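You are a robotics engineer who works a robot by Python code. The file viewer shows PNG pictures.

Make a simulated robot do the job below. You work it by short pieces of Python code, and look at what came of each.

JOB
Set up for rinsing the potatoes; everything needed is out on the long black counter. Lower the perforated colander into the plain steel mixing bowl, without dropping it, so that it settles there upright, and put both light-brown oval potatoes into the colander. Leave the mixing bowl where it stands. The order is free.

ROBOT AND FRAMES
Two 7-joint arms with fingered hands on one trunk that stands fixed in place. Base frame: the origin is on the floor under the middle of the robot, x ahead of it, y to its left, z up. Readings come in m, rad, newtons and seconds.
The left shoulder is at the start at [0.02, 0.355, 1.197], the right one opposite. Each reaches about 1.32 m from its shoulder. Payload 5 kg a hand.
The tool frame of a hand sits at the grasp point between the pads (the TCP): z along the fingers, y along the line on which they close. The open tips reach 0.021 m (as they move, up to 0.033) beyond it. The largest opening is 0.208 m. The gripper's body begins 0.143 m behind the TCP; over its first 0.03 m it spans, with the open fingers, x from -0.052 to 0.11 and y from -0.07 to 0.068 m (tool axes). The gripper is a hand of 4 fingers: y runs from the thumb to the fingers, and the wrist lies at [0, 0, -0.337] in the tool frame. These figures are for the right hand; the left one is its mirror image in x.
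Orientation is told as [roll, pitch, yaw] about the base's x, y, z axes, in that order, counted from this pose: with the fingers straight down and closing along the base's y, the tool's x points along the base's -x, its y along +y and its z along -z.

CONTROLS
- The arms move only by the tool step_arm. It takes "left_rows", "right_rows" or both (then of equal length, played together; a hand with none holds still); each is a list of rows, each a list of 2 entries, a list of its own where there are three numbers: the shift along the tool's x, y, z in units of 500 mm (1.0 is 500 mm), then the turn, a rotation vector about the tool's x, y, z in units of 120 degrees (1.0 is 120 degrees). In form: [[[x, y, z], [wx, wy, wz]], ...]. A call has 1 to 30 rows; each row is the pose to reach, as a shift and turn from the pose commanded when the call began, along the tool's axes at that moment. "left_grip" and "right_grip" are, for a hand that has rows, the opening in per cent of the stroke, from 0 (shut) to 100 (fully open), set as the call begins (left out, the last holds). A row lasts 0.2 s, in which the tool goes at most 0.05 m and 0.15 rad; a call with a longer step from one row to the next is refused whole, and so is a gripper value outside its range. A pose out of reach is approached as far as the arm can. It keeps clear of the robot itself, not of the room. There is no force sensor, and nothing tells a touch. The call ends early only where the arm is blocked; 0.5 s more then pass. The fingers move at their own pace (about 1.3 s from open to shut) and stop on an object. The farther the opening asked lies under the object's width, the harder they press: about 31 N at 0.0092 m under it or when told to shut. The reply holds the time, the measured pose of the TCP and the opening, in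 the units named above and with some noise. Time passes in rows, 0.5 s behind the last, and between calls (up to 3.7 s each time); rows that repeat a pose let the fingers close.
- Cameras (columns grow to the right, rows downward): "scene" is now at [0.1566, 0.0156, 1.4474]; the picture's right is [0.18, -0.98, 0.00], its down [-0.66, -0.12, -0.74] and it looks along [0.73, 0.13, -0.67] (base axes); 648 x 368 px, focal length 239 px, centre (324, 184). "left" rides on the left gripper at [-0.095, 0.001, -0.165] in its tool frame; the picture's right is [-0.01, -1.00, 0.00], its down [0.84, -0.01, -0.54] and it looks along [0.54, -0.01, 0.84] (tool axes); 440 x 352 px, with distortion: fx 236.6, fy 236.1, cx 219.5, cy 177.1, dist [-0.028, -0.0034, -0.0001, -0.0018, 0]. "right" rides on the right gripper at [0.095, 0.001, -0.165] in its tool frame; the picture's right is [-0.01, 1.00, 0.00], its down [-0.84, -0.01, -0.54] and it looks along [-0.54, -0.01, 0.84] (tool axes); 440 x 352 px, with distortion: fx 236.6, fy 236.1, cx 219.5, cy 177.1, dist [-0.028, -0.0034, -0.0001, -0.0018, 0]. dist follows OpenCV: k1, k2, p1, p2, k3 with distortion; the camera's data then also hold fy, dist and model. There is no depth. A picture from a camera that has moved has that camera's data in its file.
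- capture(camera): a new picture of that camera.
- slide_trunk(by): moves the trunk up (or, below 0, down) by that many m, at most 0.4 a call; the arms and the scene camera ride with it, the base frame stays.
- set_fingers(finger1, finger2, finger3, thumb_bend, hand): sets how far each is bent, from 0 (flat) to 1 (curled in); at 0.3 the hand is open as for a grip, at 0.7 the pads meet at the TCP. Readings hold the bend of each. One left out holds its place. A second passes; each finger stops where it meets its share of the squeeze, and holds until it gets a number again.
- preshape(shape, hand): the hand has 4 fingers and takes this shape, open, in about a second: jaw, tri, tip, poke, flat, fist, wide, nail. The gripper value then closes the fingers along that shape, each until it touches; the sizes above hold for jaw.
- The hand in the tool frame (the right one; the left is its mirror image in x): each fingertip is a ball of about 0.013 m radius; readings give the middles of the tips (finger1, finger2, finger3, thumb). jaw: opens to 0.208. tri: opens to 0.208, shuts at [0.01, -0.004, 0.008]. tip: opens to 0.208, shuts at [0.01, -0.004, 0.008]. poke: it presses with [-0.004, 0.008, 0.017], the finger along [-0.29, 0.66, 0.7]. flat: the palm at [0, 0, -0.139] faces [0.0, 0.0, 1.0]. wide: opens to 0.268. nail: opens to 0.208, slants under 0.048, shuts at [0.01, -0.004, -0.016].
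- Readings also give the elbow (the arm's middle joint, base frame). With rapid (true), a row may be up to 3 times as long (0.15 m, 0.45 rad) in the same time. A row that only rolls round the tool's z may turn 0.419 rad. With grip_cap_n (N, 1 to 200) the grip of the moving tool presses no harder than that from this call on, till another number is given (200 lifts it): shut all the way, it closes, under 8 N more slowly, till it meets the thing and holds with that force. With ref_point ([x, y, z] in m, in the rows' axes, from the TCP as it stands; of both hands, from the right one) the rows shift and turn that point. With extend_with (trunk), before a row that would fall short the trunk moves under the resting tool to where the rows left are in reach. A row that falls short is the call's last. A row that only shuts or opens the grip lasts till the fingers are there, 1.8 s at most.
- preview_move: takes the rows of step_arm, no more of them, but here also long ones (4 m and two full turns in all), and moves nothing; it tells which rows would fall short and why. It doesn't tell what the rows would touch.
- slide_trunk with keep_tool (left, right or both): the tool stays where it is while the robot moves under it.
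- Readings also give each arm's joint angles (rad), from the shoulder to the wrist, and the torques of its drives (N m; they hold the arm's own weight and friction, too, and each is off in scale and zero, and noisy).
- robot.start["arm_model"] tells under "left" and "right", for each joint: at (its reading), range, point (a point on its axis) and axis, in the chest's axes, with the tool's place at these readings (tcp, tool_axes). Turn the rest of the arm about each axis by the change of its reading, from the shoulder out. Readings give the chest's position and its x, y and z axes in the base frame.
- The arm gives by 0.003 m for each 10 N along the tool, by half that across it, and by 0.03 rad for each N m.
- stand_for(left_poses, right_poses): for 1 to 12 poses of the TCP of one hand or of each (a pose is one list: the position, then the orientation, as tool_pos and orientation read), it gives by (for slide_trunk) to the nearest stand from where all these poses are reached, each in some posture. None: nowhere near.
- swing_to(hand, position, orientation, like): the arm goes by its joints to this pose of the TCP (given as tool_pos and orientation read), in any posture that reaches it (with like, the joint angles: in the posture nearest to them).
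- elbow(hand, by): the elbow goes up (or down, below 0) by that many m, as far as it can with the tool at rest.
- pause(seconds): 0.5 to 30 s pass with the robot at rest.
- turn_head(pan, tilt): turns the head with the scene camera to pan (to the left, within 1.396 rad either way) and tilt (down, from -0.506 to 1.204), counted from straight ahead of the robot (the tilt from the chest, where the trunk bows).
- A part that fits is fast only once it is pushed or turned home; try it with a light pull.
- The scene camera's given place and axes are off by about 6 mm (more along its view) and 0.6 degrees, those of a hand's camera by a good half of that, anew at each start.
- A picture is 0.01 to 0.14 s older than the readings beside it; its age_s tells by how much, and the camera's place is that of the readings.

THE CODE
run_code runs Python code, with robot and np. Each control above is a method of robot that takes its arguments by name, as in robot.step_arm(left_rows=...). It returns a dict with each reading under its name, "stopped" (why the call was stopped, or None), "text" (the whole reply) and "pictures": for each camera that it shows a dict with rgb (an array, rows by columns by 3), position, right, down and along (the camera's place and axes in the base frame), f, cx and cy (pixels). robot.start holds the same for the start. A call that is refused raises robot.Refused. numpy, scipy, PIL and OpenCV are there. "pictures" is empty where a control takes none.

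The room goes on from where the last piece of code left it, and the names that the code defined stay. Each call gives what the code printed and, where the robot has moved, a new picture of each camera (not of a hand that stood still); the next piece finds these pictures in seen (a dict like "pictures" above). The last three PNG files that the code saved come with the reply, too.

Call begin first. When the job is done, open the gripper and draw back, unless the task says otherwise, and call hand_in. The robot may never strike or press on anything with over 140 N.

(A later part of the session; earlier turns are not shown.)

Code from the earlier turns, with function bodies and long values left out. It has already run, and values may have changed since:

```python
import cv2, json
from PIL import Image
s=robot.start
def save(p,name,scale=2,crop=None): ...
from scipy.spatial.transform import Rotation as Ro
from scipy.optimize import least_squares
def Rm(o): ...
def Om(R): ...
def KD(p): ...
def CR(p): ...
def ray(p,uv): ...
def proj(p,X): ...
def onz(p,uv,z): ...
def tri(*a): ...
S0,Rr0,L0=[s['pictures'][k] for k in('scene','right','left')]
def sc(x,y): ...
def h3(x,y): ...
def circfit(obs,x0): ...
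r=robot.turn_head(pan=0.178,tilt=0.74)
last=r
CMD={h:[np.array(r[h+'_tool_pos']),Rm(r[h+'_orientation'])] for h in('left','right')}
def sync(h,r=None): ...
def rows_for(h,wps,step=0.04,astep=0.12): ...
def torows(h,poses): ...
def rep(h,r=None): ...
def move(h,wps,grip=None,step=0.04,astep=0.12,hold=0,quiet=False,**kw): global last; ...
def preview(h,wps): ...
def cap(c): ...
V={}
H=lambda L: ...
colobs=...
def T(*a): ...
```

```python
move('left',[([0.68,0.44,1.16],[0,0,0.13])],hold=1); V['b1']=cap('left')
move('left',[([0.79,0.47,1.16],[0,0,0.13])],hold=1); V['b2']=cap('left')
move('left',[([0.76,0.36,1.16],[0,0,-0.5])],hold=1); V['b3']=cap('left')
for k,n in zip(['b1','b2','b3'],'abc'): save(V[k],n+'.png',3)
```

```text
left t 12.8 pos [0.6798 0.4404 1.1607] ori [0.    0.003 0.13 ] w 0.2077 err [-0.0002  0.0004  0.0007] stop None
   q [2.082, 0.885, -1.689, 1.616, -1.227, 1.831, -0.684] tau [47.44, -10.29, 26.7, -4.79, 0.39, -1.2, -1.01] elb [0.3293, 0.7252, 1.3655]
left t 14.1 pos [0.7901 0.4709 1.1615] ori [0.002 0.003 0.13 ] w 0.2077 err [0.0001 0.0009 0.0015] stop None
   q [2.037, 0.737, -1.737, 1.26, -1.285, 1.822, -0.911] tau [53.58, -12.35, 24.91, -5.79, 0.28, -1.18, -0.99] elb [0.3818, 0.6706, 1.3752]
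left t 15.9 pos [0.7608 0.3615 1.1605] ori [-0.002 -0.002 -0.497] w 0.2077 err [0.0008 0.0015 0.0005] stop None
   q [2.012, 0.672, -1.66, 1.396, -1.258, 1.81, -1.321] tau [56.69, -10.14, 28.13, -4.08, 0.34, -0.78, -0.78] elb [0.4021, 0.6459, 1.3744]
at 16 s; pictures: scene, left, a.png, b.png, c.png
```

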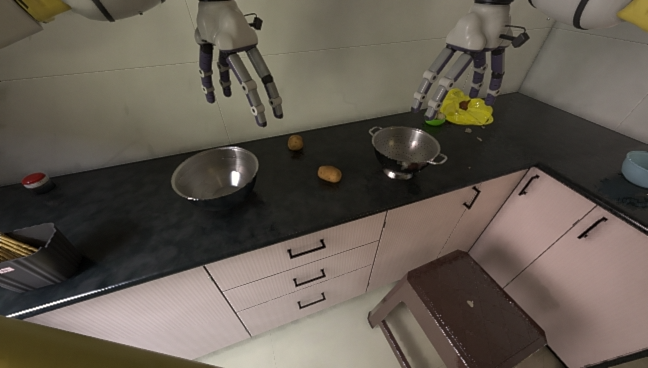

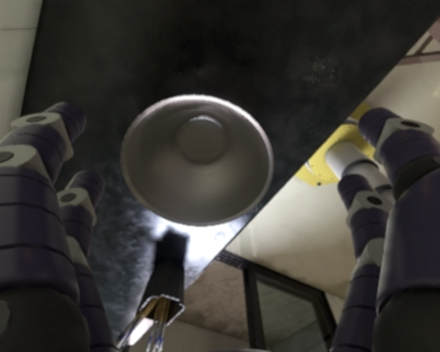

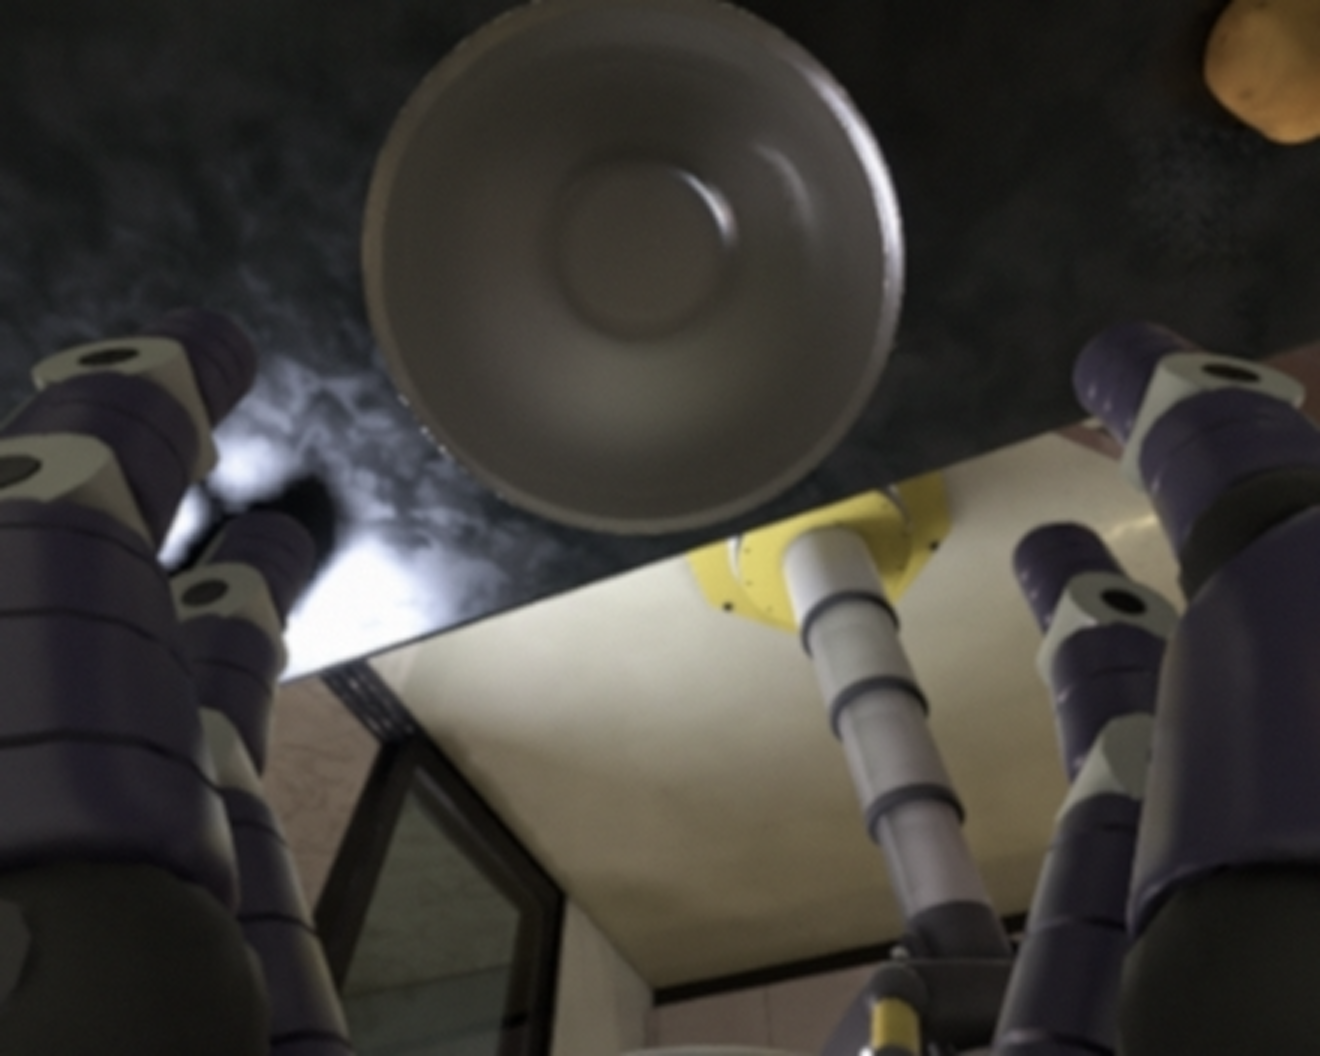

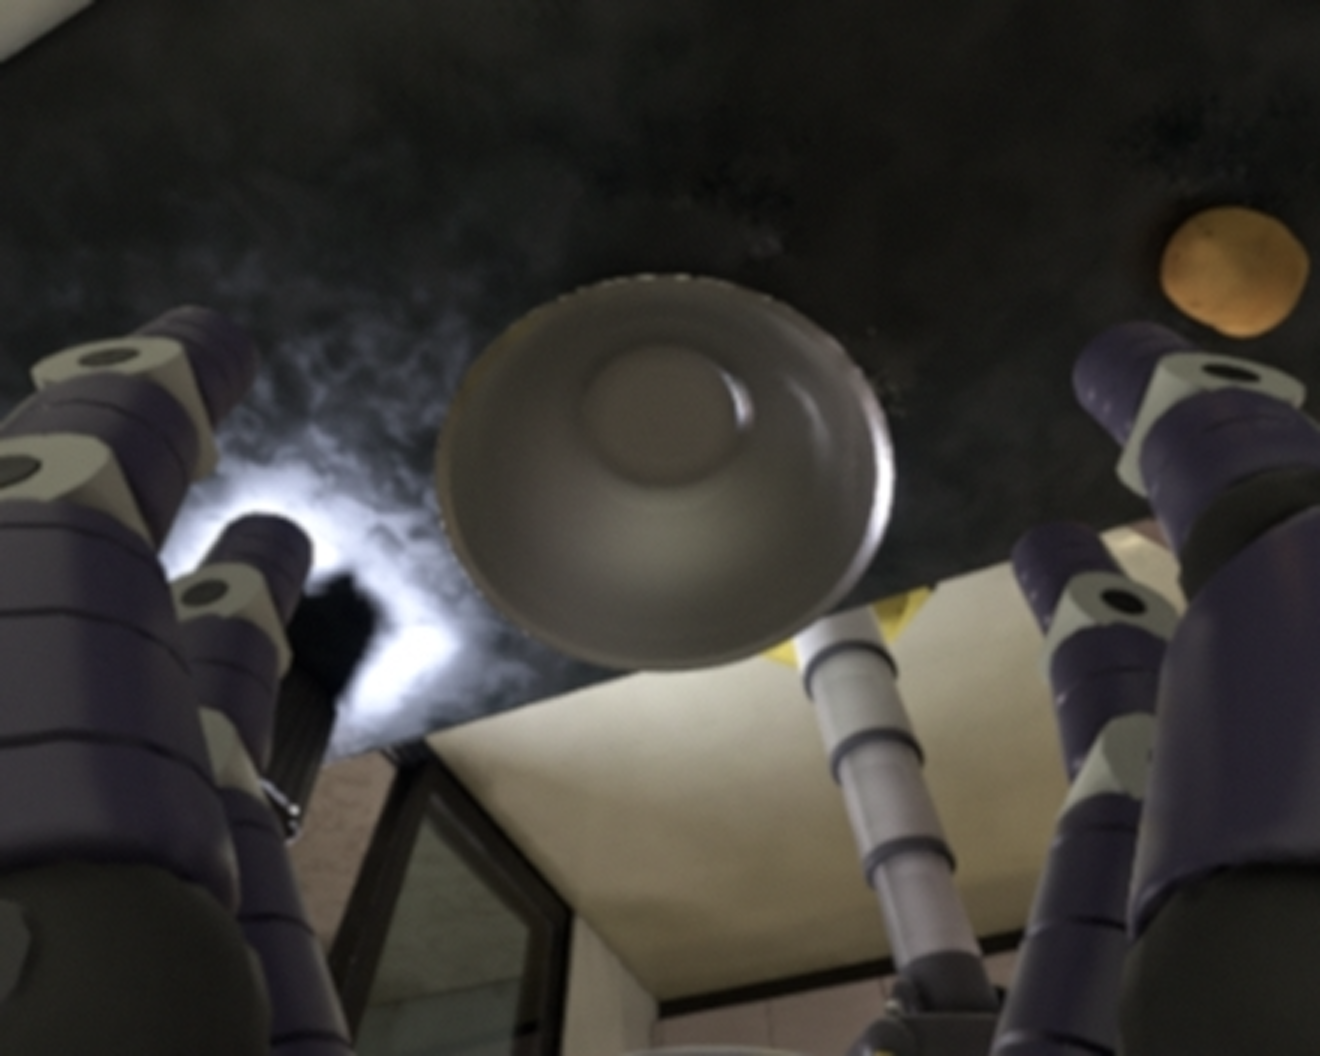

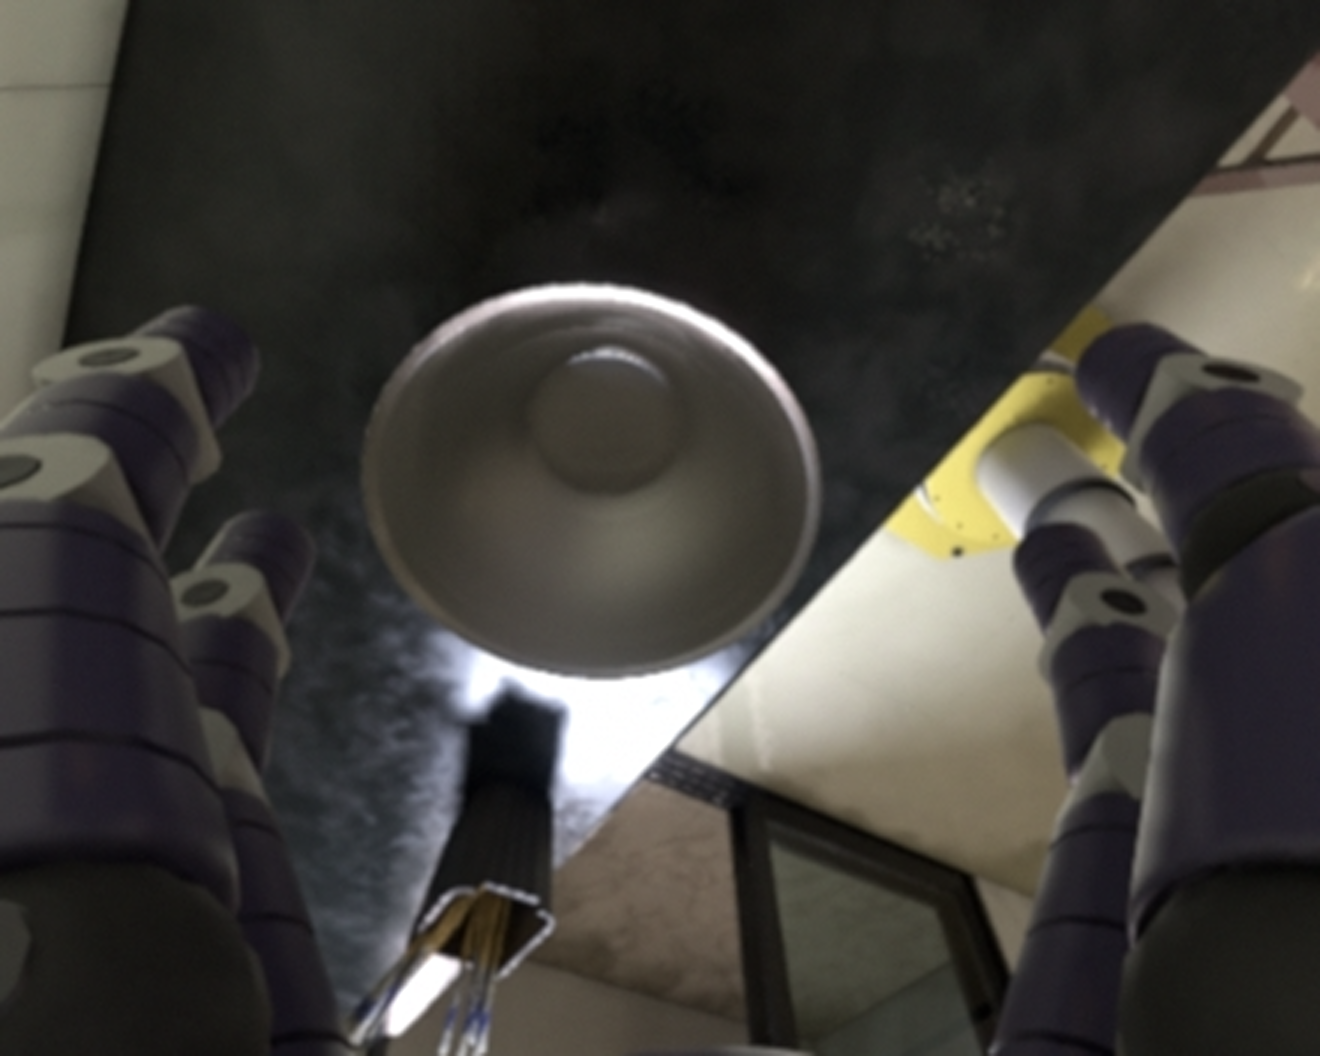

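```python
bobs=[(V['b1'],H([(362,255),(385,150),(450,55),(535,2),(725,2),(820,60),(880,150),(905,260),(880,375),(800,478),(645,534),(500,495),(400,392)])),
(V['b2'],H([(436,470),(460,390),(540,310),(660,274),(780,302),(865,375),(896,470),(870,565),(790,640),(670,671),(550,645),(468,570)])),
(V['b3'],H([(362,475),(385,390),(460,318),(590,283),(710,315),(790,388),(821,485),(795,580),(720,650),(605,679),(480,650),(395,575)]))]
print(circfit(bobs,[.68,.45,.97,.13]))
print(circfit(bobs+[(L0,H([(172,10),(190,110),(250,215),(350,295),(460,323),(560,295),(640,205),(676,70)]))],[.68,.45,.97,.13]))
fl=[(V['b1'],H([(556,245),(645,158),(735,245),(645,338)])),(V['b2'],H([(583,412),(663,343),(747,412),(665,488)])),(V['b3'],H([(527,420),(605,350),(685,420),(607,494)]))]
print(circfit(fl,[.68,.45,.85,.05]))
print('pot1',T((V['c2'],(1125,203)),(Rr0,(970,487)),(V['b2'],(1234,270))))
def overlay(p,circs,pts=(),scale=3,name='a.png',crop=None,gamma=1):
    im=cv2.resize(p['rgb'],None,fx=scale,fy=scale,interpolation=cv2.INTER_CUBIC)
    if gamma!=1: im=(255*(im/255.)**gamma).astype(np.uint8)
    t=np.linspace(0,2*np.pi,60)
    for (x,y,z,r_) in circs:
        for u in proj(p,np.c_[x+r_*np.cos(t),y+r_*np.sin(t),z+0*t]):
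            if np.abs(u).max()<2000: cv2.circle(im,tuple(int(round((a+.5)*scale-.5)) for a in u),1,(255,0,0),-1)
    for X in pts:
        u=proj(p,X)[0]; cv2.drawMarker(im,tuple(int(round((a+.5)*scale-.5)) for a in u),(0,255,0),cv2.MARKER_CROSS,12,1)
    if crop: im=im[crop[1]*scale:crop[3]*scale,crop[0]*scale:crop[2]*scale]
    Image.fromarray(im).save(name)
overlay(S0,[(0.933,-0.1477,0.969,0.121),(0.933,-0.1477,0.845,0.05)],scale=10,crop=(350,110,470,200),gamma=0.6,name='a.png')
overlay(S0,[(0.677,0.456,0.965,0.134),(0.677,0.456,0.845,0.05)],scale=10,crop=(160,135,280,225),gamma=0.5,name='b.png')
```

```text
(array([0.675 , 0.4506, 0.9694, 0.1325]), np.float64(0.0012290040247375596))
(array([0.6766, 0.4513, 0.9728, 0.1313]), np.float64(0.0019033265844357128))
(array([0.6783, 0.4494, 0.8491, 0.0572]), np.float64(0.00212623763326324))
pot1 (array([0.8321, 0.1149, 0.8704]), np.float64(4.502165372007553))
at 16 s; pictures: a.png, b.png
```

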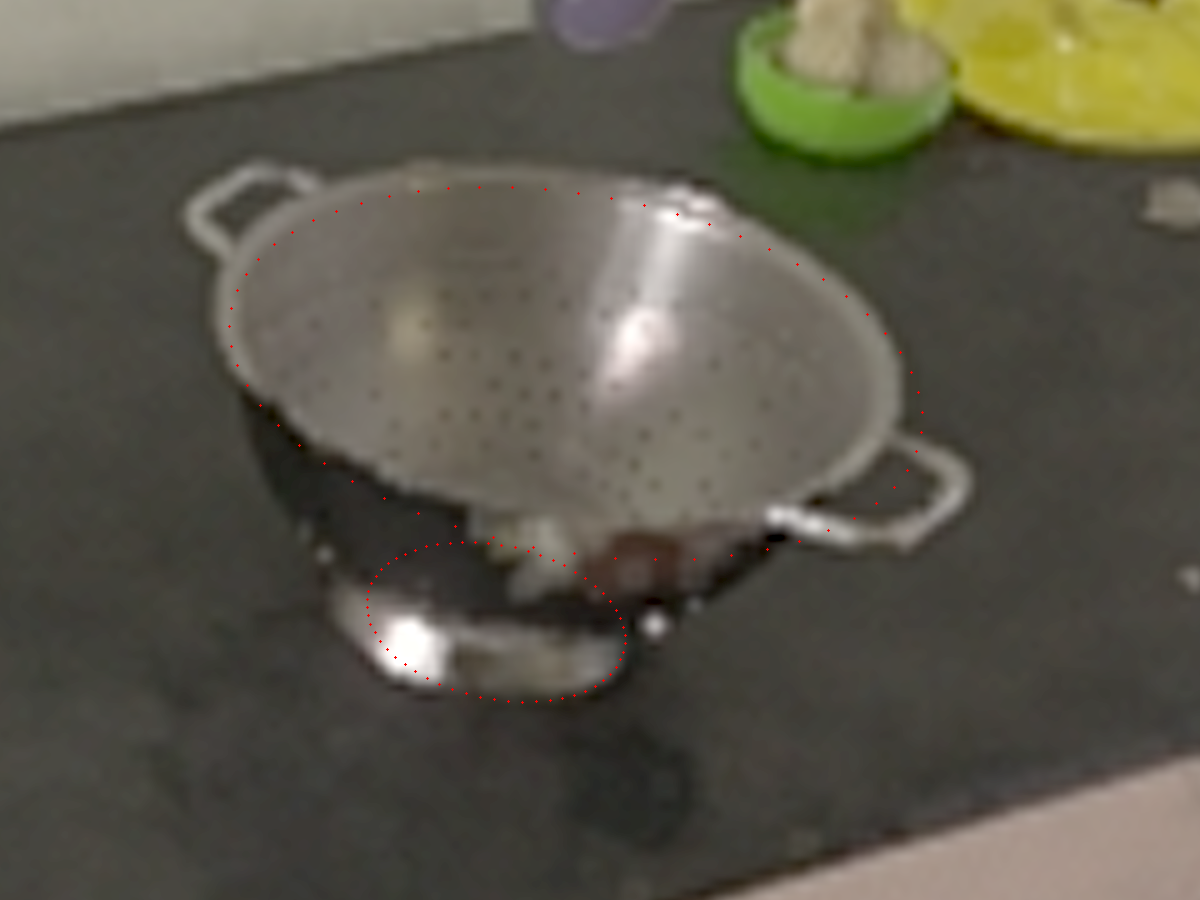

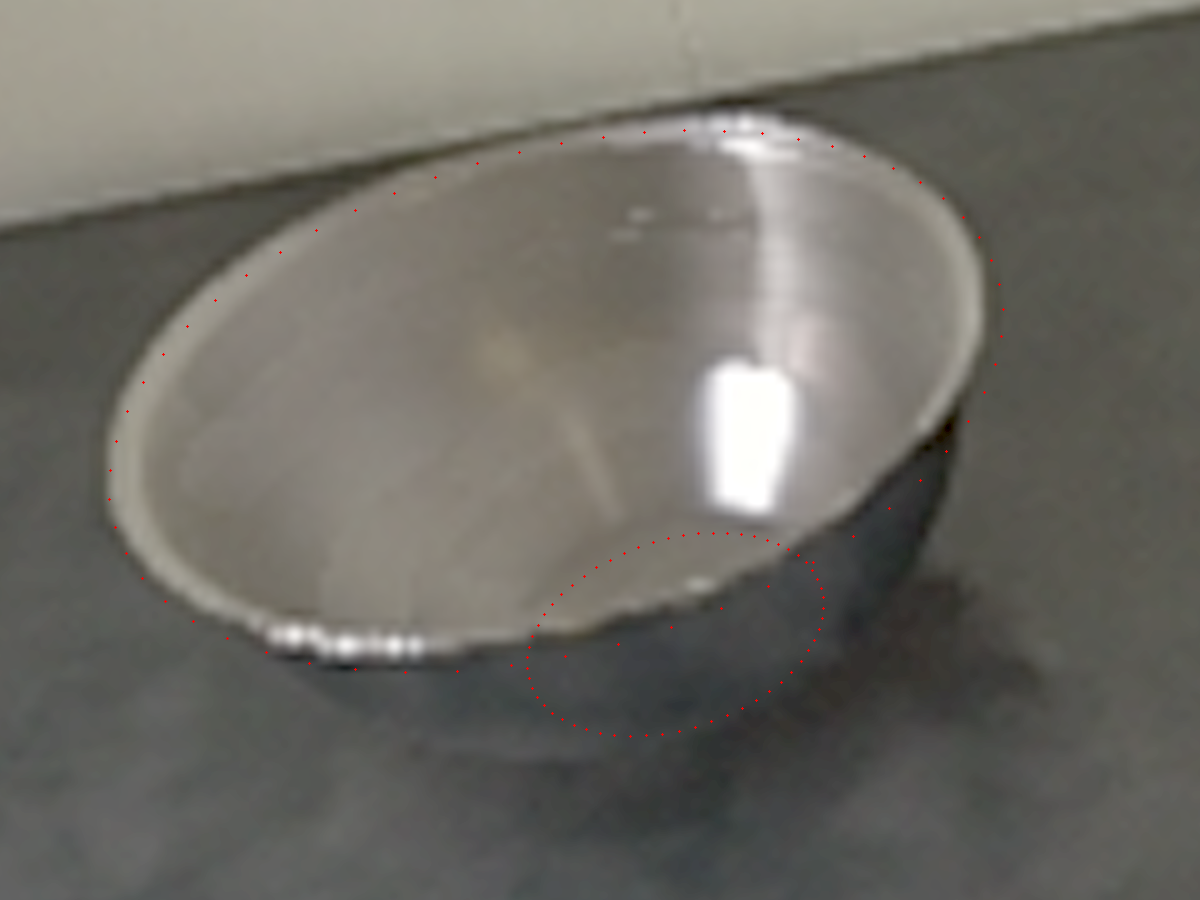

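```python
CC=np.array([0.9332,-0.1477]); PSI=np.radians(53.7); BC=np.array([0.676,0.4508])
def ue(psi): return np.array([np.cos(psi),np.sin(psi),0]),np.array([np.sin(psi),-np.cos(psi),0])
def hand_pose(c,psi,z,side,tilt=0,flip=False,rad=0.131,de=0):
    u,e=ue(psi)
    R=Rm([0,0,psi-np.pi/2+(np.pi if flip else 0)])
    R=Ro.from_rotvec(-u*tilt).as_matrix()@R
    return np.array([c[0],c[1],z])+side*rad*u+de*e,R
p,R=hand_pose(CC,PSI,0.96,1,np.radians(20)); print(p,R[:,2])
for tl in (15,20,25,30):
    L=[];Rr=[]
    for c,psi,z in [(CC,PSI,0.96),(CC,PSI,1.12),(BC,np.radians(80),1.12),(BC,np.radians(80),0.97)]:
        p,R=hand_pose(c,psi,z,1,np.radians(tl)); L.append(list(p)+list(Om(R)))
        p,R=hand_pose(c,psi,z,-1,0,True); Rr.append(list(p)+list(Om(R)))
    print(tl,robot.stand_for(left_poses=L,right_poses=Rr)['text'])
p,R=hand_pose(CC,PSI,1.12,-1,0,True)
preview('right',[([0.87,-0.25,1.15],[0,0,1.6]),(p,R)])
```

```text
[ 1.0108 -0.0421  0.96  ] [ 0.2756 -0.2025 -0.9397]
15 by: None
20 by: None
25 by: None
30 by: None
every row is in reach
right fingertips at the last pose, as now bent (base frame): [[0.809, -0.364, 1.111], [0.763, -0.329, 1.111], [0.901, -0.142, 1.112], [0.948, -0.175, 1.113]]
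at 16 s; pictures: scene
```

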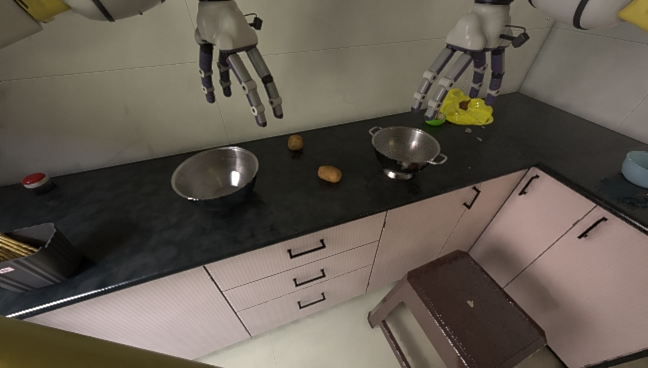

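```python
def ok(h,p,R):
    r=robot.stand_for(**{h+'_poses':[list(map(float,p))+list(map(float,Om(R)))]}); return r.get('by')
for tl in (0,20,30,40):
    print('left',tl,[ok('left',*hand_pose(c,psi,z,1,np.radians(tl))) for c,psi,z in [(CC,PSI,0.96),(CC,PSI,1.12),(BC,np.radians(80),1.12),(BC,np.radians(80),0.97)]])
for ps in (30,54,70,80,100):
    print('right',ps,[ok('right',*hand_pose(c,psi,z,-1,0,True)) for c,psi,z in [(CC,PSI,0.96),(CC,PSI,1.12),(BC,np.radians(ps),1.12),(BC,np.radians(ps),0.97)]])
```

```text
left 0 [None, None, 0.0, 0.0]
left 20 [None, None, 0.0, 0.0]
left 30 [0.0, 0.0, 0.0, 0.0]
left 40 [0.0, 0.0, 0.0, 0.0]
right 30 [0.0, 0.0, None, None]
right 54 [0.0, 0.0, None, None]
right 70 [0.0, 0.0, None, None]
right 80 [0.0, 0.0, None, None]
right 100 [0.0, 0.0, None, None]
at 16 s; pictures: scene
```

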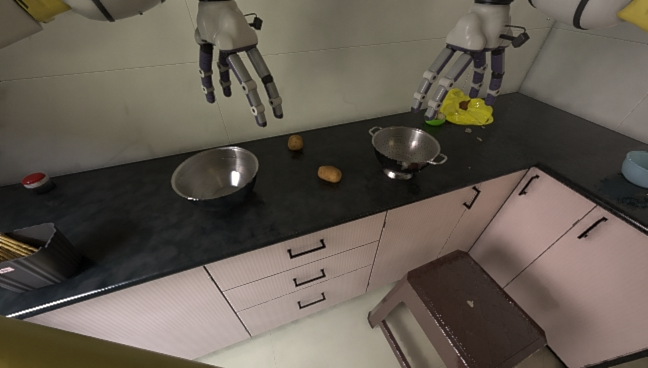

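```python
AM=s['arm_model']
def rot(a,t):
    K=np.array([[0,-a[2],a[1]],[a[2],0,-a[0]],[-a[1],a[0],0]]); return np.eye(3)+np.sin(t)*K+(1-np.cos(t))*K@K
def fk(h,q,full=False):
    m=AM[h]; R=np.eye(3); t=np.zeros(3); pts=[]
    for i in range(7):
        a=np.array(m['axis'][i]); a/=np.linalg.norm(a); P=np.array(m['point'][i])
        pts.append(R@P+t)
        Ri=rot(a,q[i]-m['at'][i]); t=t+R@(P-Ri@P); R=R@Ri
    off=np.array(last['chest position'])
    p=R@np.array(m['tcp'])+t+off; Q=R@np.array(m['tool_axes']).T
    return (p,Q,np.array(pts)+off) if full else (p,Q)
def ik(h,p,R,q0=None,n=4):
    m=AM[h]; lo,hi=np.array(m['range']).T; best=None
    rng=np.random.default_rng(0)
    for k in range(n):
        q=np.clip(np.array(q0 if q0 is not None else last[h+'_joint angles'])+(rng.normal(size=7)*0.6 if k else 0),lo+.03,hi-.03)
        def res(q):
            a,Q=fk(h,q); return np.r_[a-p,0.3*Ro.from_matrix(Q.T@R).as_rotvec()]
        f=least_squares(res,q,bounds=(lo+.02,hi-.02),max_nfev=60)
        e=np.linalg.norm(f.fun)
        if best is None or e<best[0]: best=(e,f.x)
        if e<1e-4: break
    return best
print(fk('right',last['right_joint angles'])[0],last['right_tool_pos'])
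for ps in (0,30,54,80,100):
  for tl in (0,15,30):
    p,R=hand_pose(BC,np.radians(ps),0.97,-1,np.radians(tl),True); e,q=ik('right',p,R); print(ps,tl,round(e,4),q.round(2),fk('right',q,True)[2][3], ok('right',p,R))
```

```text
[ 0.8992 -0.249   1.1505] [0.9001, -0.2491, 1.15]
0 0 0.0765 [ 1.77 -0.38 -1.57  1.14 -1.39  1.39  1.52] [ 0.4703 -0.1309  1.2878] None
0 15 0.1346 [ 1.78 -0.38 -1.57  1.15 -1.4   1.51  1.53] [ 0.4693 -0.1309  1.2928] None
0 30 0.1929 [ 1.78 -0.38 -1.57  1.17 -1.41  1.62  1.54] [ 0.469  -0.1309  1.2939] None
30 0 0.0351 [ 1.77 -0.38 -1.57  1.09 -1.38  1.5   0.95] [ 0.4702 -0.1309  1.2884] None
30 15 0.0815 [ 1.78 -0.38 -1.57  1.18 -1.51  1.59  1.03] [ 0.469  -0.1309  1.2941] None
30 30 0.1297 [ 1.78 -0.38 -1.57  1.27 -1.64  1.7   1.06] [ 0.4696 -0.1309  1.2913] None
54 0 0.0142 [ 1.76 -0.38 -1.57  1.   -1.39  1.57  0.44] [ 0.4712 -0.1309  1.2833] None
54 15 0.0389 [ 1.77 -0.38 -1.57  1.16 -1.6   1.63  0.58] [ 0.4703 -0.1309  1.2875] None
54 30 0.0695 [ 1.74 -0.38 -1.57  1.29 -1.82  1.72  0.67] [ 0.4725 -0.1309  1.2761] None
80 0 0.011 [ 1.74 -0.38 -1.57  0.88 -1.41  1.59 -0.13] [ 0.4724 -0.1309  1.2763] None
80 15 0.0039 [ 1.75 -0.38 -1.57  1.06 -1.66  1.6   0.04] [ 0.472  -0.1309  1.2787] None
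80 30 0.0068 [ 1.71 -0.38 -1.57  1.24 -1.95  1.66  0.2 ] [ 0.4749 -0.1309  1.2607] None
100 0 0.0234 [ 1.74 -0.38 -1.58  0.8   1.72 -1.57  2.58] [ 0.473  -0.1309  1.2729] None
100 15 0.0 [ 1.77 -0.35 -1.62  1.01 -1.6   1.47 -0.38] [ 0.4773 -0.1453  1.2871] None
100 30 0.0 [ 1.6  -0.29 -1.47  1.29  1.05 -1.57  2.94] [ 0.4982 -0.1757  1.2146] None
at 16 s; pictures: scene
```

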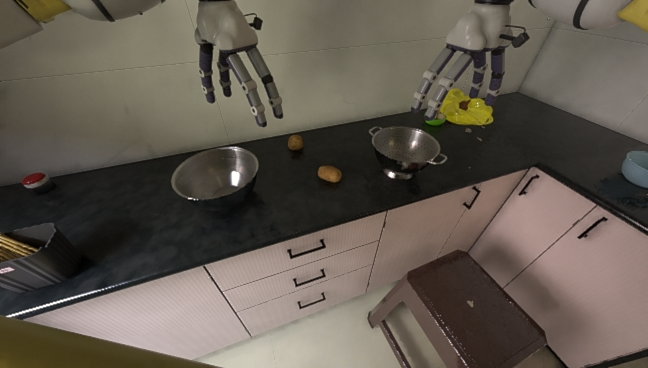

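```python
move('left',[([0.58,0.22,1.22],[0,0,0.42])],hold=1)
r=robot.turn_head(pan=0.45,tilt=0.4)
ims=[];G={}
for g in (100,40,17,0):
    move('left',[(CMD['left'][0],None)],grip=g,hold=3,quiet=True)
    p=cap('scene'); G[g]=(p,last); print(g,last['left_gripper_width'],last['left_bend'],last['left_fingertips'])
    u=proj(p,last['left_tool_pos'])[0].astype(int)
    ims.append(p['rgb'][u[1]-110:u[1]+25,u[0]-80:u[0]+80])
save(np.vstack([np.hstack(ims[:2]),np.hstack(ims[2:])]),'a.png',4)
```

```text
left t 18.2 pos [0.582  0.2205 1.2207] ori [-0.002  0.003  0.424] w 0.2077 err [0.002  0.0005 0.0007] stop None
   q [2.222, 0.637, -1.672, 1.766, -1.0, 1.745, 0.007] tau [45.12, -3.9, 27.4, -11.36, 0.24, -0.94, -0.95] elb [0.3667, 0.6268, 1.4543]
100 0.2077 [0.3, 0.3, 0.3, 0.3] [[-0.0288, 0.117, 0.0081], [0.0297, 0.1174, 0.008], [0.0287, -0.1175, 0.0075], [-0.0299, -0.1173, 0.0076]]
40 0.0823 [0.54, 0.54, 0.54, 0.54] [[-0.0283, 0.0542, 0.0092], [0.0292, 0.0541, 0.0091], [0.0285, -0.0546, 0.009], [-0.0297, -0.0544, 0.0077]]
17 0.0348 [0.63, 0.63, 0.63, 0.63] [[-0.0291, 0.0295, 0.0075], [0.0288, 0.0296, 0.0088], [0.0287, -0.0303, 0.0084], [-0.0288, -0.0315, 0.0082]]
0 0.0004 [0.71, 0.71, 0.71, 0.7] [[-0.0287, 0.0098, 0.0081], [0.0289, 0.0098, 0.0081], [0.029, -0.0076, 0.0085], [-0.0289, -0.0089, 0.0079]]
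at 27 s; pictures: scene, left, a.png
```

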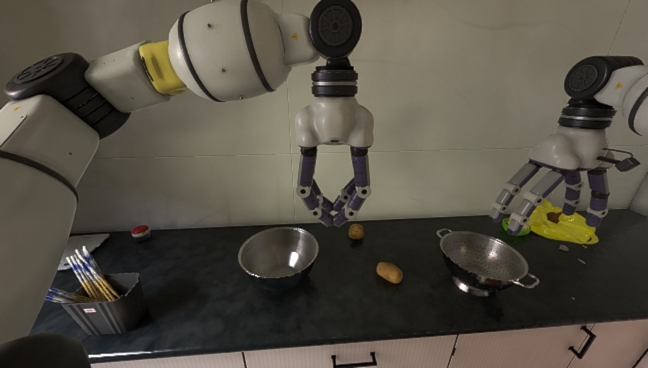

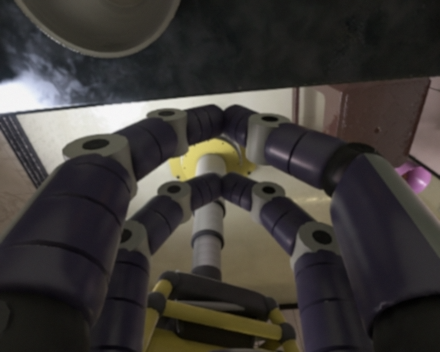

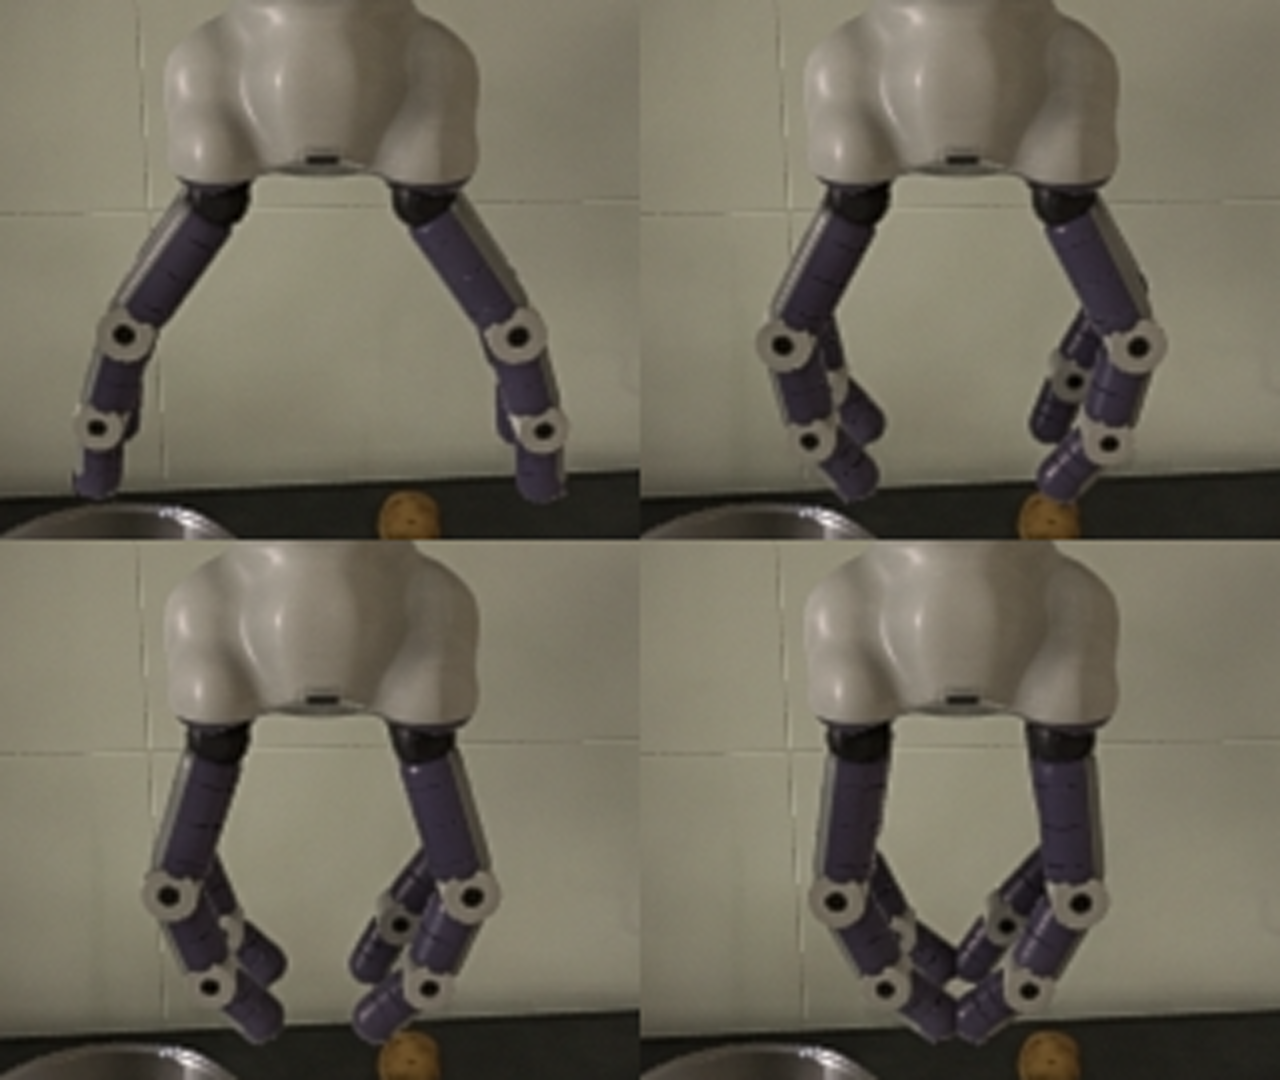

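```python
def grip_pose(c,psi,z,side,tilt,beta=0,flip=False,rad=0.131,single=True):
    # c,z: colander axis and height of the middle between the two working tip centres
    u,e=ue(psi)
    R=Rm([0,0,psi-np.pi/2+(np.pi if flip else 0)])
    R=Ro.from_rotvec(-u*tilt).as_matrix()@R
    R=Ro.from_rotvec(e*(-side)*-beta).as_matrix()@R
    m=np.array([c[0],c[1],z])+side*rad*u
    xs=-np.sign(R[2,0])*0.029 if single else 0
    return m-R@np.array([xs,0,0.008]),R
p,R=grip_pose(CC,PSI,0.955,-1,np.radians(30),np.radians(10),True); print(p,R[:,2],ue(PSI))
for be in (0,10):
 for tl in (25,30,40):
  out=[]
  for ps in (80,90,100,110,120,130):
    p,R=grip_pose(BC,np.radians(ps),0.965,-1,np.radians(tl),np.radians(be),True); e,q=ik('right',p,R,n=1); out.append((ps,round(e,3),round(q[1],2),ok('right',p,R)))
  print(be,tl,out)
```

```text
[ 0.8749 -0.2628  0.9761] [ 0.3139 -0.4172 -0.8529] (array([0.592 , 0.8059, 0.    ]), array([ 0.8059, -0.592 ,  0.    ]))
0 25 [(80, np.float64(0.003), np.float64(-0.38), None), (90, np.float64(0.0), np.float64(-0.35), None), (100, np.float64(0.0), np.float64(-0.37), None), (110, np.float64(0.0), np.float64(-0.3), None), (120, np.float64(0.008), np.float64(-0.3), None), (130, np.float64(0.01), np.float64(-0.28), None)]
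0 30 [(80, np.float64(0.005), np.float64(-0.38), None), (90, np.float64(0.0), np.float64(-0.36), None), (100, np.float64(0.0), np.float64(-0.33), None), (110, np.float64(0.0), np.float64(-0.26), None), (120, np.float64(0.004), np.float64(-0.26), None), (130, np.float64(0.0), np.float64(-0.25), None)]
0 40 [(80, np.float64(0.01), np.float64(-0.38), None), (90, np.float64(0.0), np.float64(-0.34), None), (100, np.float64(0.007), np.float64(-0.25), None), (110, np.float64(0.0), np.float64(-0.21), None), (120, np.float64(0.001), np.float64(-0.17), None), (130, np.float64(0.002), np.float64(-0.17), None)]
10 25 [(80, np.float64(0.041), np.float64(-0.38), None), (90, np.float64(0.027), np.float64(-0.38), None), (100, np.float64(0.016), np.float64(-0.38), None), (110, np.float64(0.008), np.float64(-0.38), None), (120, np.float64(0.003), np.float64(-0.38), None), (130, np.float64(0.002), np.float64(-0.38), None)]
10 30 [(80, np.float64(0.041), np.float64(-0.38), None), (90, np.float64(0.024), np.float64(-0.38), None), (100, np.float64(0.011), np.float64(-0.38), None), (110, np.float64(0.0), np.float64(-0.38), None), (120, np.float64(0.0), np.float64(-0.35), None), (130, np.float64(0.0), np.float64(-0.32), None)]
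10 40 [(80, np.float64(0.042), np.float64(-0.38), None), (90, np.float64(0.018), np.float64(-0.38), None), (100, np.float64(0.0), np.float64(-0.38), None), (110, np.float64(0.012), np.float64(-0.28), None), (120, np.float64(0.005), np.float64(-0.25), None), (130, np.float64(0.0), np.float64(-0.22), None)]
at 27 s; pictures: scene
```

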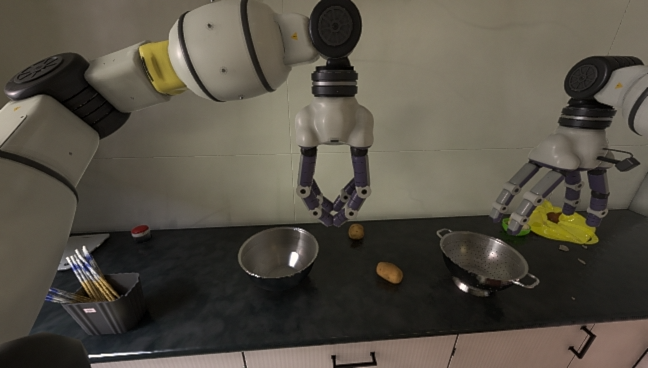

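```python
def grip_pose(c,psi,z,side,tilt,beta=0,flip=False,rad=0.131,single=True):
    u,e=ue(psi)
    R=Rm([0,0,psi-np.pi/2+(np.pi if flip else 0)])
    R=Ro.from_rotvec(-u*tilt).as_matrix()@R
    R=Ro.from_rotvec(e*(-side)*beta).as_matrix()@R
    m=np.array([c[0],c[1],z])+side*rad*u
    xs=-np.sign(R[2,0])*0.029 if single else 0
    return m-R@np.array([xs,0,0.008]),R
move('left',[([0.58,0.66,1.22],[0,0,0.3])],grip=100,hold=1)
for be in (0,10,20):
 for tl in (0,25,30,40):
  out=[]
  for ps in (70,80,90,100,110,120,130):
    p,R=grip_pose(BC,np.radians(ps),0.965,-1,np.radians(tl),np.radians(be),True,single=tl>0); out.append((ps,ok('right',p,R)))
  print(be,tl,out)
```

```text
left t 30.1 pos [0.581  0.6605 1.2193] ori [-0.001  0.002  0.3  ] w 0.2068 err [ 0.001   0.0005 -0.0007] stop None
   q [2.337, 1.19, -1.827, 1.613, -1.258, 2.014, -0.812] tau [33.19, -26.35, 27.36, -5.54, 0.16, -0.98, -0.94] elb [0.1883, 0.8157, 1.3454]
0 0 [(70, None), (80, None), (90, None), (100, None), (110, None), (120, None), (130, None)]
0 25 [(70, None), (80, None), (90, None), (100, None), (110, None), (120, None), (130, None)]
0 30 [(70, None), (80, None), (90, None), (100, None), (110, None), (120, 0.0), (130, None)]
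0 40 [(70, None), (80, None), (90, None), (100, None), (110, 0.0), (120, 0.0), (130, 0.0)]
10 0 [(70, 0.0), (80, 0.0), (90, None), (100, None), (110, None), (120, None), (130, None)]
10 25 [(70, None), (80, 0.0), (90, 0.0), (100, 0.0), (110, 0.0), (120, 0.0), (130, 0.0)]
10 30 [(70, None), (80, None), (90, 0.0), (100, 0.0), (110, 0.0), (120, 0.0), (130, 0.0)]
10 40 [(70, None), (80, None), (90, -0.1), (100, 0.0), (110, 0.0), (120, 0.0), (130, 0.0)]
20 0 [(70, 0.0), (80, 0.0), (90, 0.0), (100, 0.0), (110, None), (120, None), (130, None)]
20 25 [(70, 0.0), (80, 0.0), (90, 0.0), (100, 0.0), (110, 0.0), (120, 0.0), (130, 0.0)]
20 30 [(70, 0.0), (80, 0.0), (90, 0.0), (100, 0.0), (110, 0.0), (120, 0.0), (130, 0.0)]
20 40 [(70, None), (80, 0.0), (90, 0.0), (100, 0.0), (110, 0.0), (120, 0.0), (130, 0.0)]
at 30 s; pictures: scene, left
```

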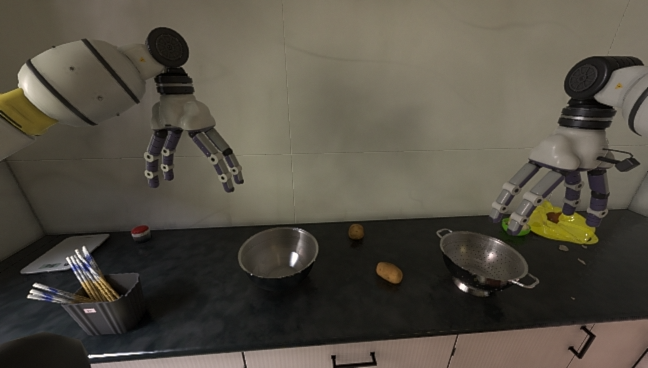

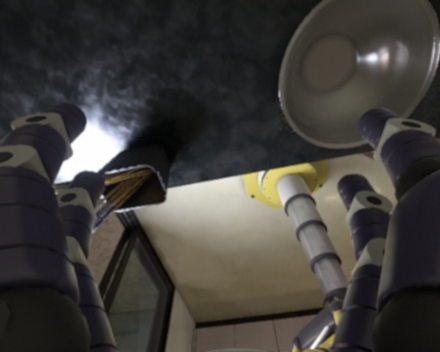

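```python
TL=np.radians(32); BR=np.radians(8); BL=np.radians(5); RAD=0.1275
def both(c,psi,z):
    return grip_pose(c,psi,z,1,TL,BL,False,RAD),grip_pose(c,psi,z,-1,TL,BR,True,RAD)
for c,psi,z in [(CC,PSI,0.955),(CC,PSI,1.12)]+[(BC,np.radians(a),z) for a in (100,110,120) for z in (1.12,0.96)]:
    l,rr=both(c,psi,z); print(c,round(np.degrees(psi)),z,ok('left',*l),ok('right',*rr))
robot.turn_head(pan=0.1,tilt=0.55)
move('right',[([0.90,-0.20,1.13],[0,0,1.7])],hold=1); V['c4']=cap('right')
move('right',[([0.92,-0.17,1.13],[0,0,2.6])],hold=1); V['c5']=cap('right')
l,rr=both(CC,PSI,1.10)
preview('right',[rr])
for k,n in zip(['c4','c5'],'abc'): save(V[k],n+'.png',3)
```

```text
[ 0.9332 -0.1477] 54 0.955 0.0 0.0
[ 0.9332 -0.1477] 54 1.12 None 0.0
[0.676  0.4508] 100 1.12 0.0 0.0
[0.676  0.4508] 100 0.96 0.0 0.0
[0.676  0.4508] 110 1.12 0.0 0.0
[0.676  0.4508] 110 0.96 0.0 0.0
[0.676  0.4508] 120 1.12 0.0 0.0
[0.676  0.4508] 120 0.96 0.0 0.0
right t 33.8 pos [ 0.9004 -0.2001  1.1284] ori [ 0.    -0.001  1.705] w 0.2079 err [ 0.0004 -0.0001 -0.0016] stop None
   q [1.887, 0.208, -1.62, 0.784, -1.361, 1.799, 0.459] tau [74.84, 0.9, 17.06, -7.29, -0.3, -0.15, -0.77] elb [0.5023, -0.4236, 1.3518]
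right t 36.0 pos [ 0.9191 -0.1686  1.1296] ori [-0.001  0.001  2.602] w 0.2079 err [-0.0009  0.0014 -0.0004] stop None
   q [1.869, 0.096, -1.592, 0.611, -1.407, 1.817, -0.499] tau [75.61, 3.23, 12.87, -7.95, -0.29, -0.55, -0.91] elb [0.509, -0.3702, 1.3471]
every row is in reach
right fingertips at the last pose, as now bent (base frame): [[0.826, -0.376, 1.114], [0.79, -0.342, 1.083], [0.926, -0.157, 1.116], [0.963, -0.189, 1.147]]
at 36 s; pictures: scene, right, a.png, b.png
```

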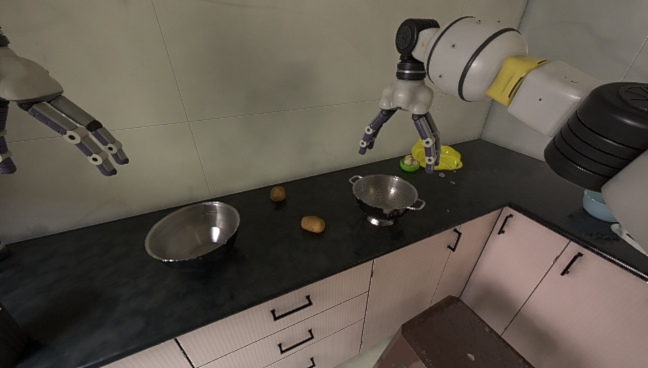

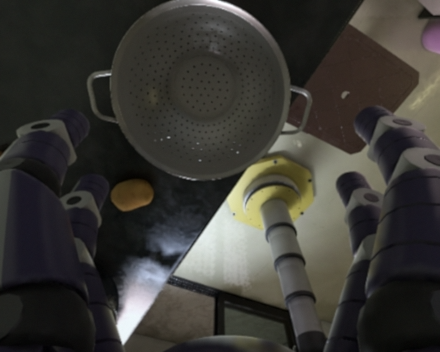

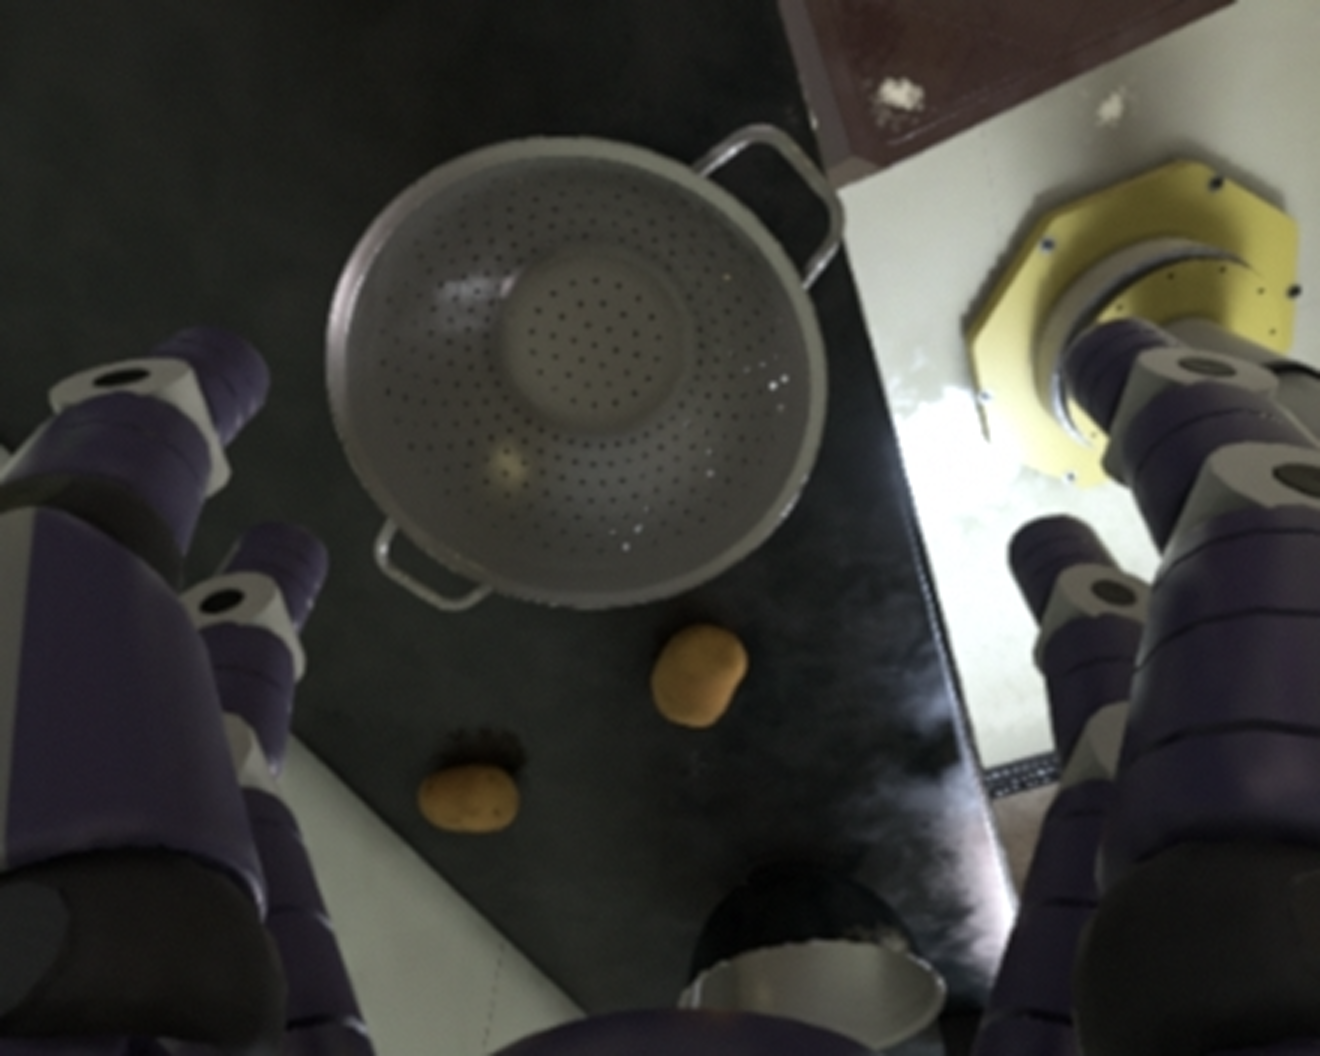

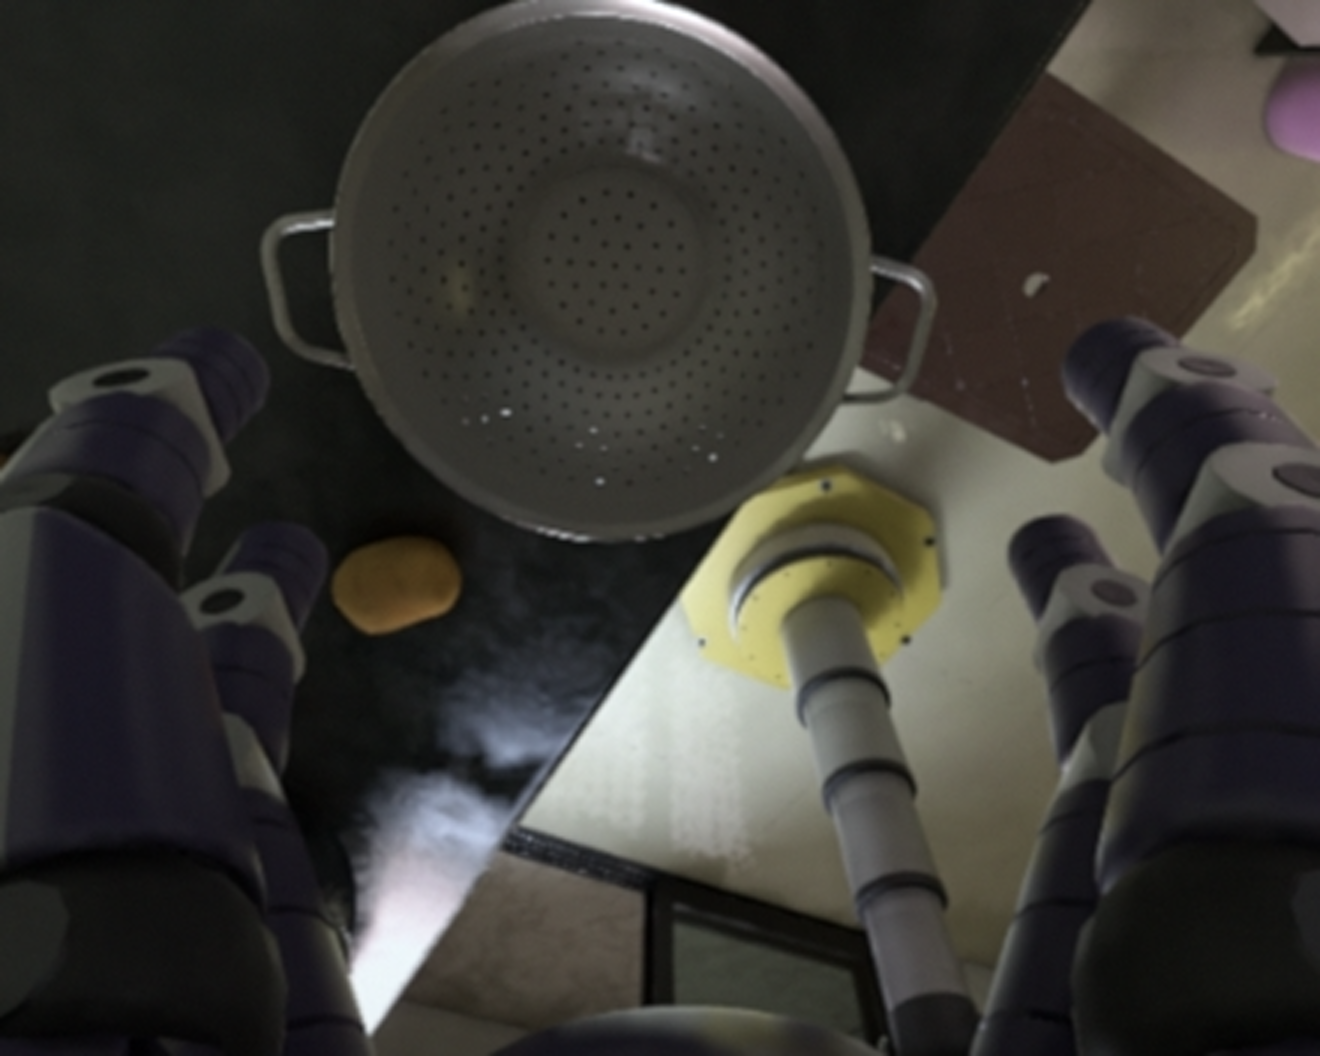

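```python
TLL=np.radians(37)
def both(c,psi,z):
    return grip_pose(c,psi,z,1,TLL,BL,False,RAD),grip_pose(c,psi,z,-1,TL,BR,True,RAD)
l,rr=both(CC,PSI,1.08)
move('right',[rr],hold=1); V['c6']=cap('right')
print(ok('left',*l))
lm=grip_pose(np.array([0.80,0.05]),np.radians(70),1.13,1,TLL,BL,False,RAD)
print(lm[0],l[0])
preview('left',[([0.70,0.40,1.2],[0,0,0.0]),lm,l])
save(V['c6'],'a.png',3)
```

```text
right t 37.8 pos [ 0.8723 -0.2649  1.102 ] ori [-0.168  0.547  2.416] w 0.2079 err [0.     0.0001 0.0001] stop None
   q [1.97, 0.538, -1.754, 1.623, -1.798, 1.524, 0.173] tau [62.29, -2.15, 24.4, -13.69, -2.9, -0.45, -0.73] elb [0.4433, -0.5852, 1.3734]
0.0
[0.8616 0.1655 1.1538] [ 1.0247 -0.0541  1.1038]
every row is in reach
left fingertips at the last pose, as now bent (base frame): [[1.116, 0.023, 1.106], [1.077, 0.048, 1.071], [0.939, -0.139, 1.092], [0.978, -0.164, 1.126]]
at 38 s; pictures: scene, right, a.png
```

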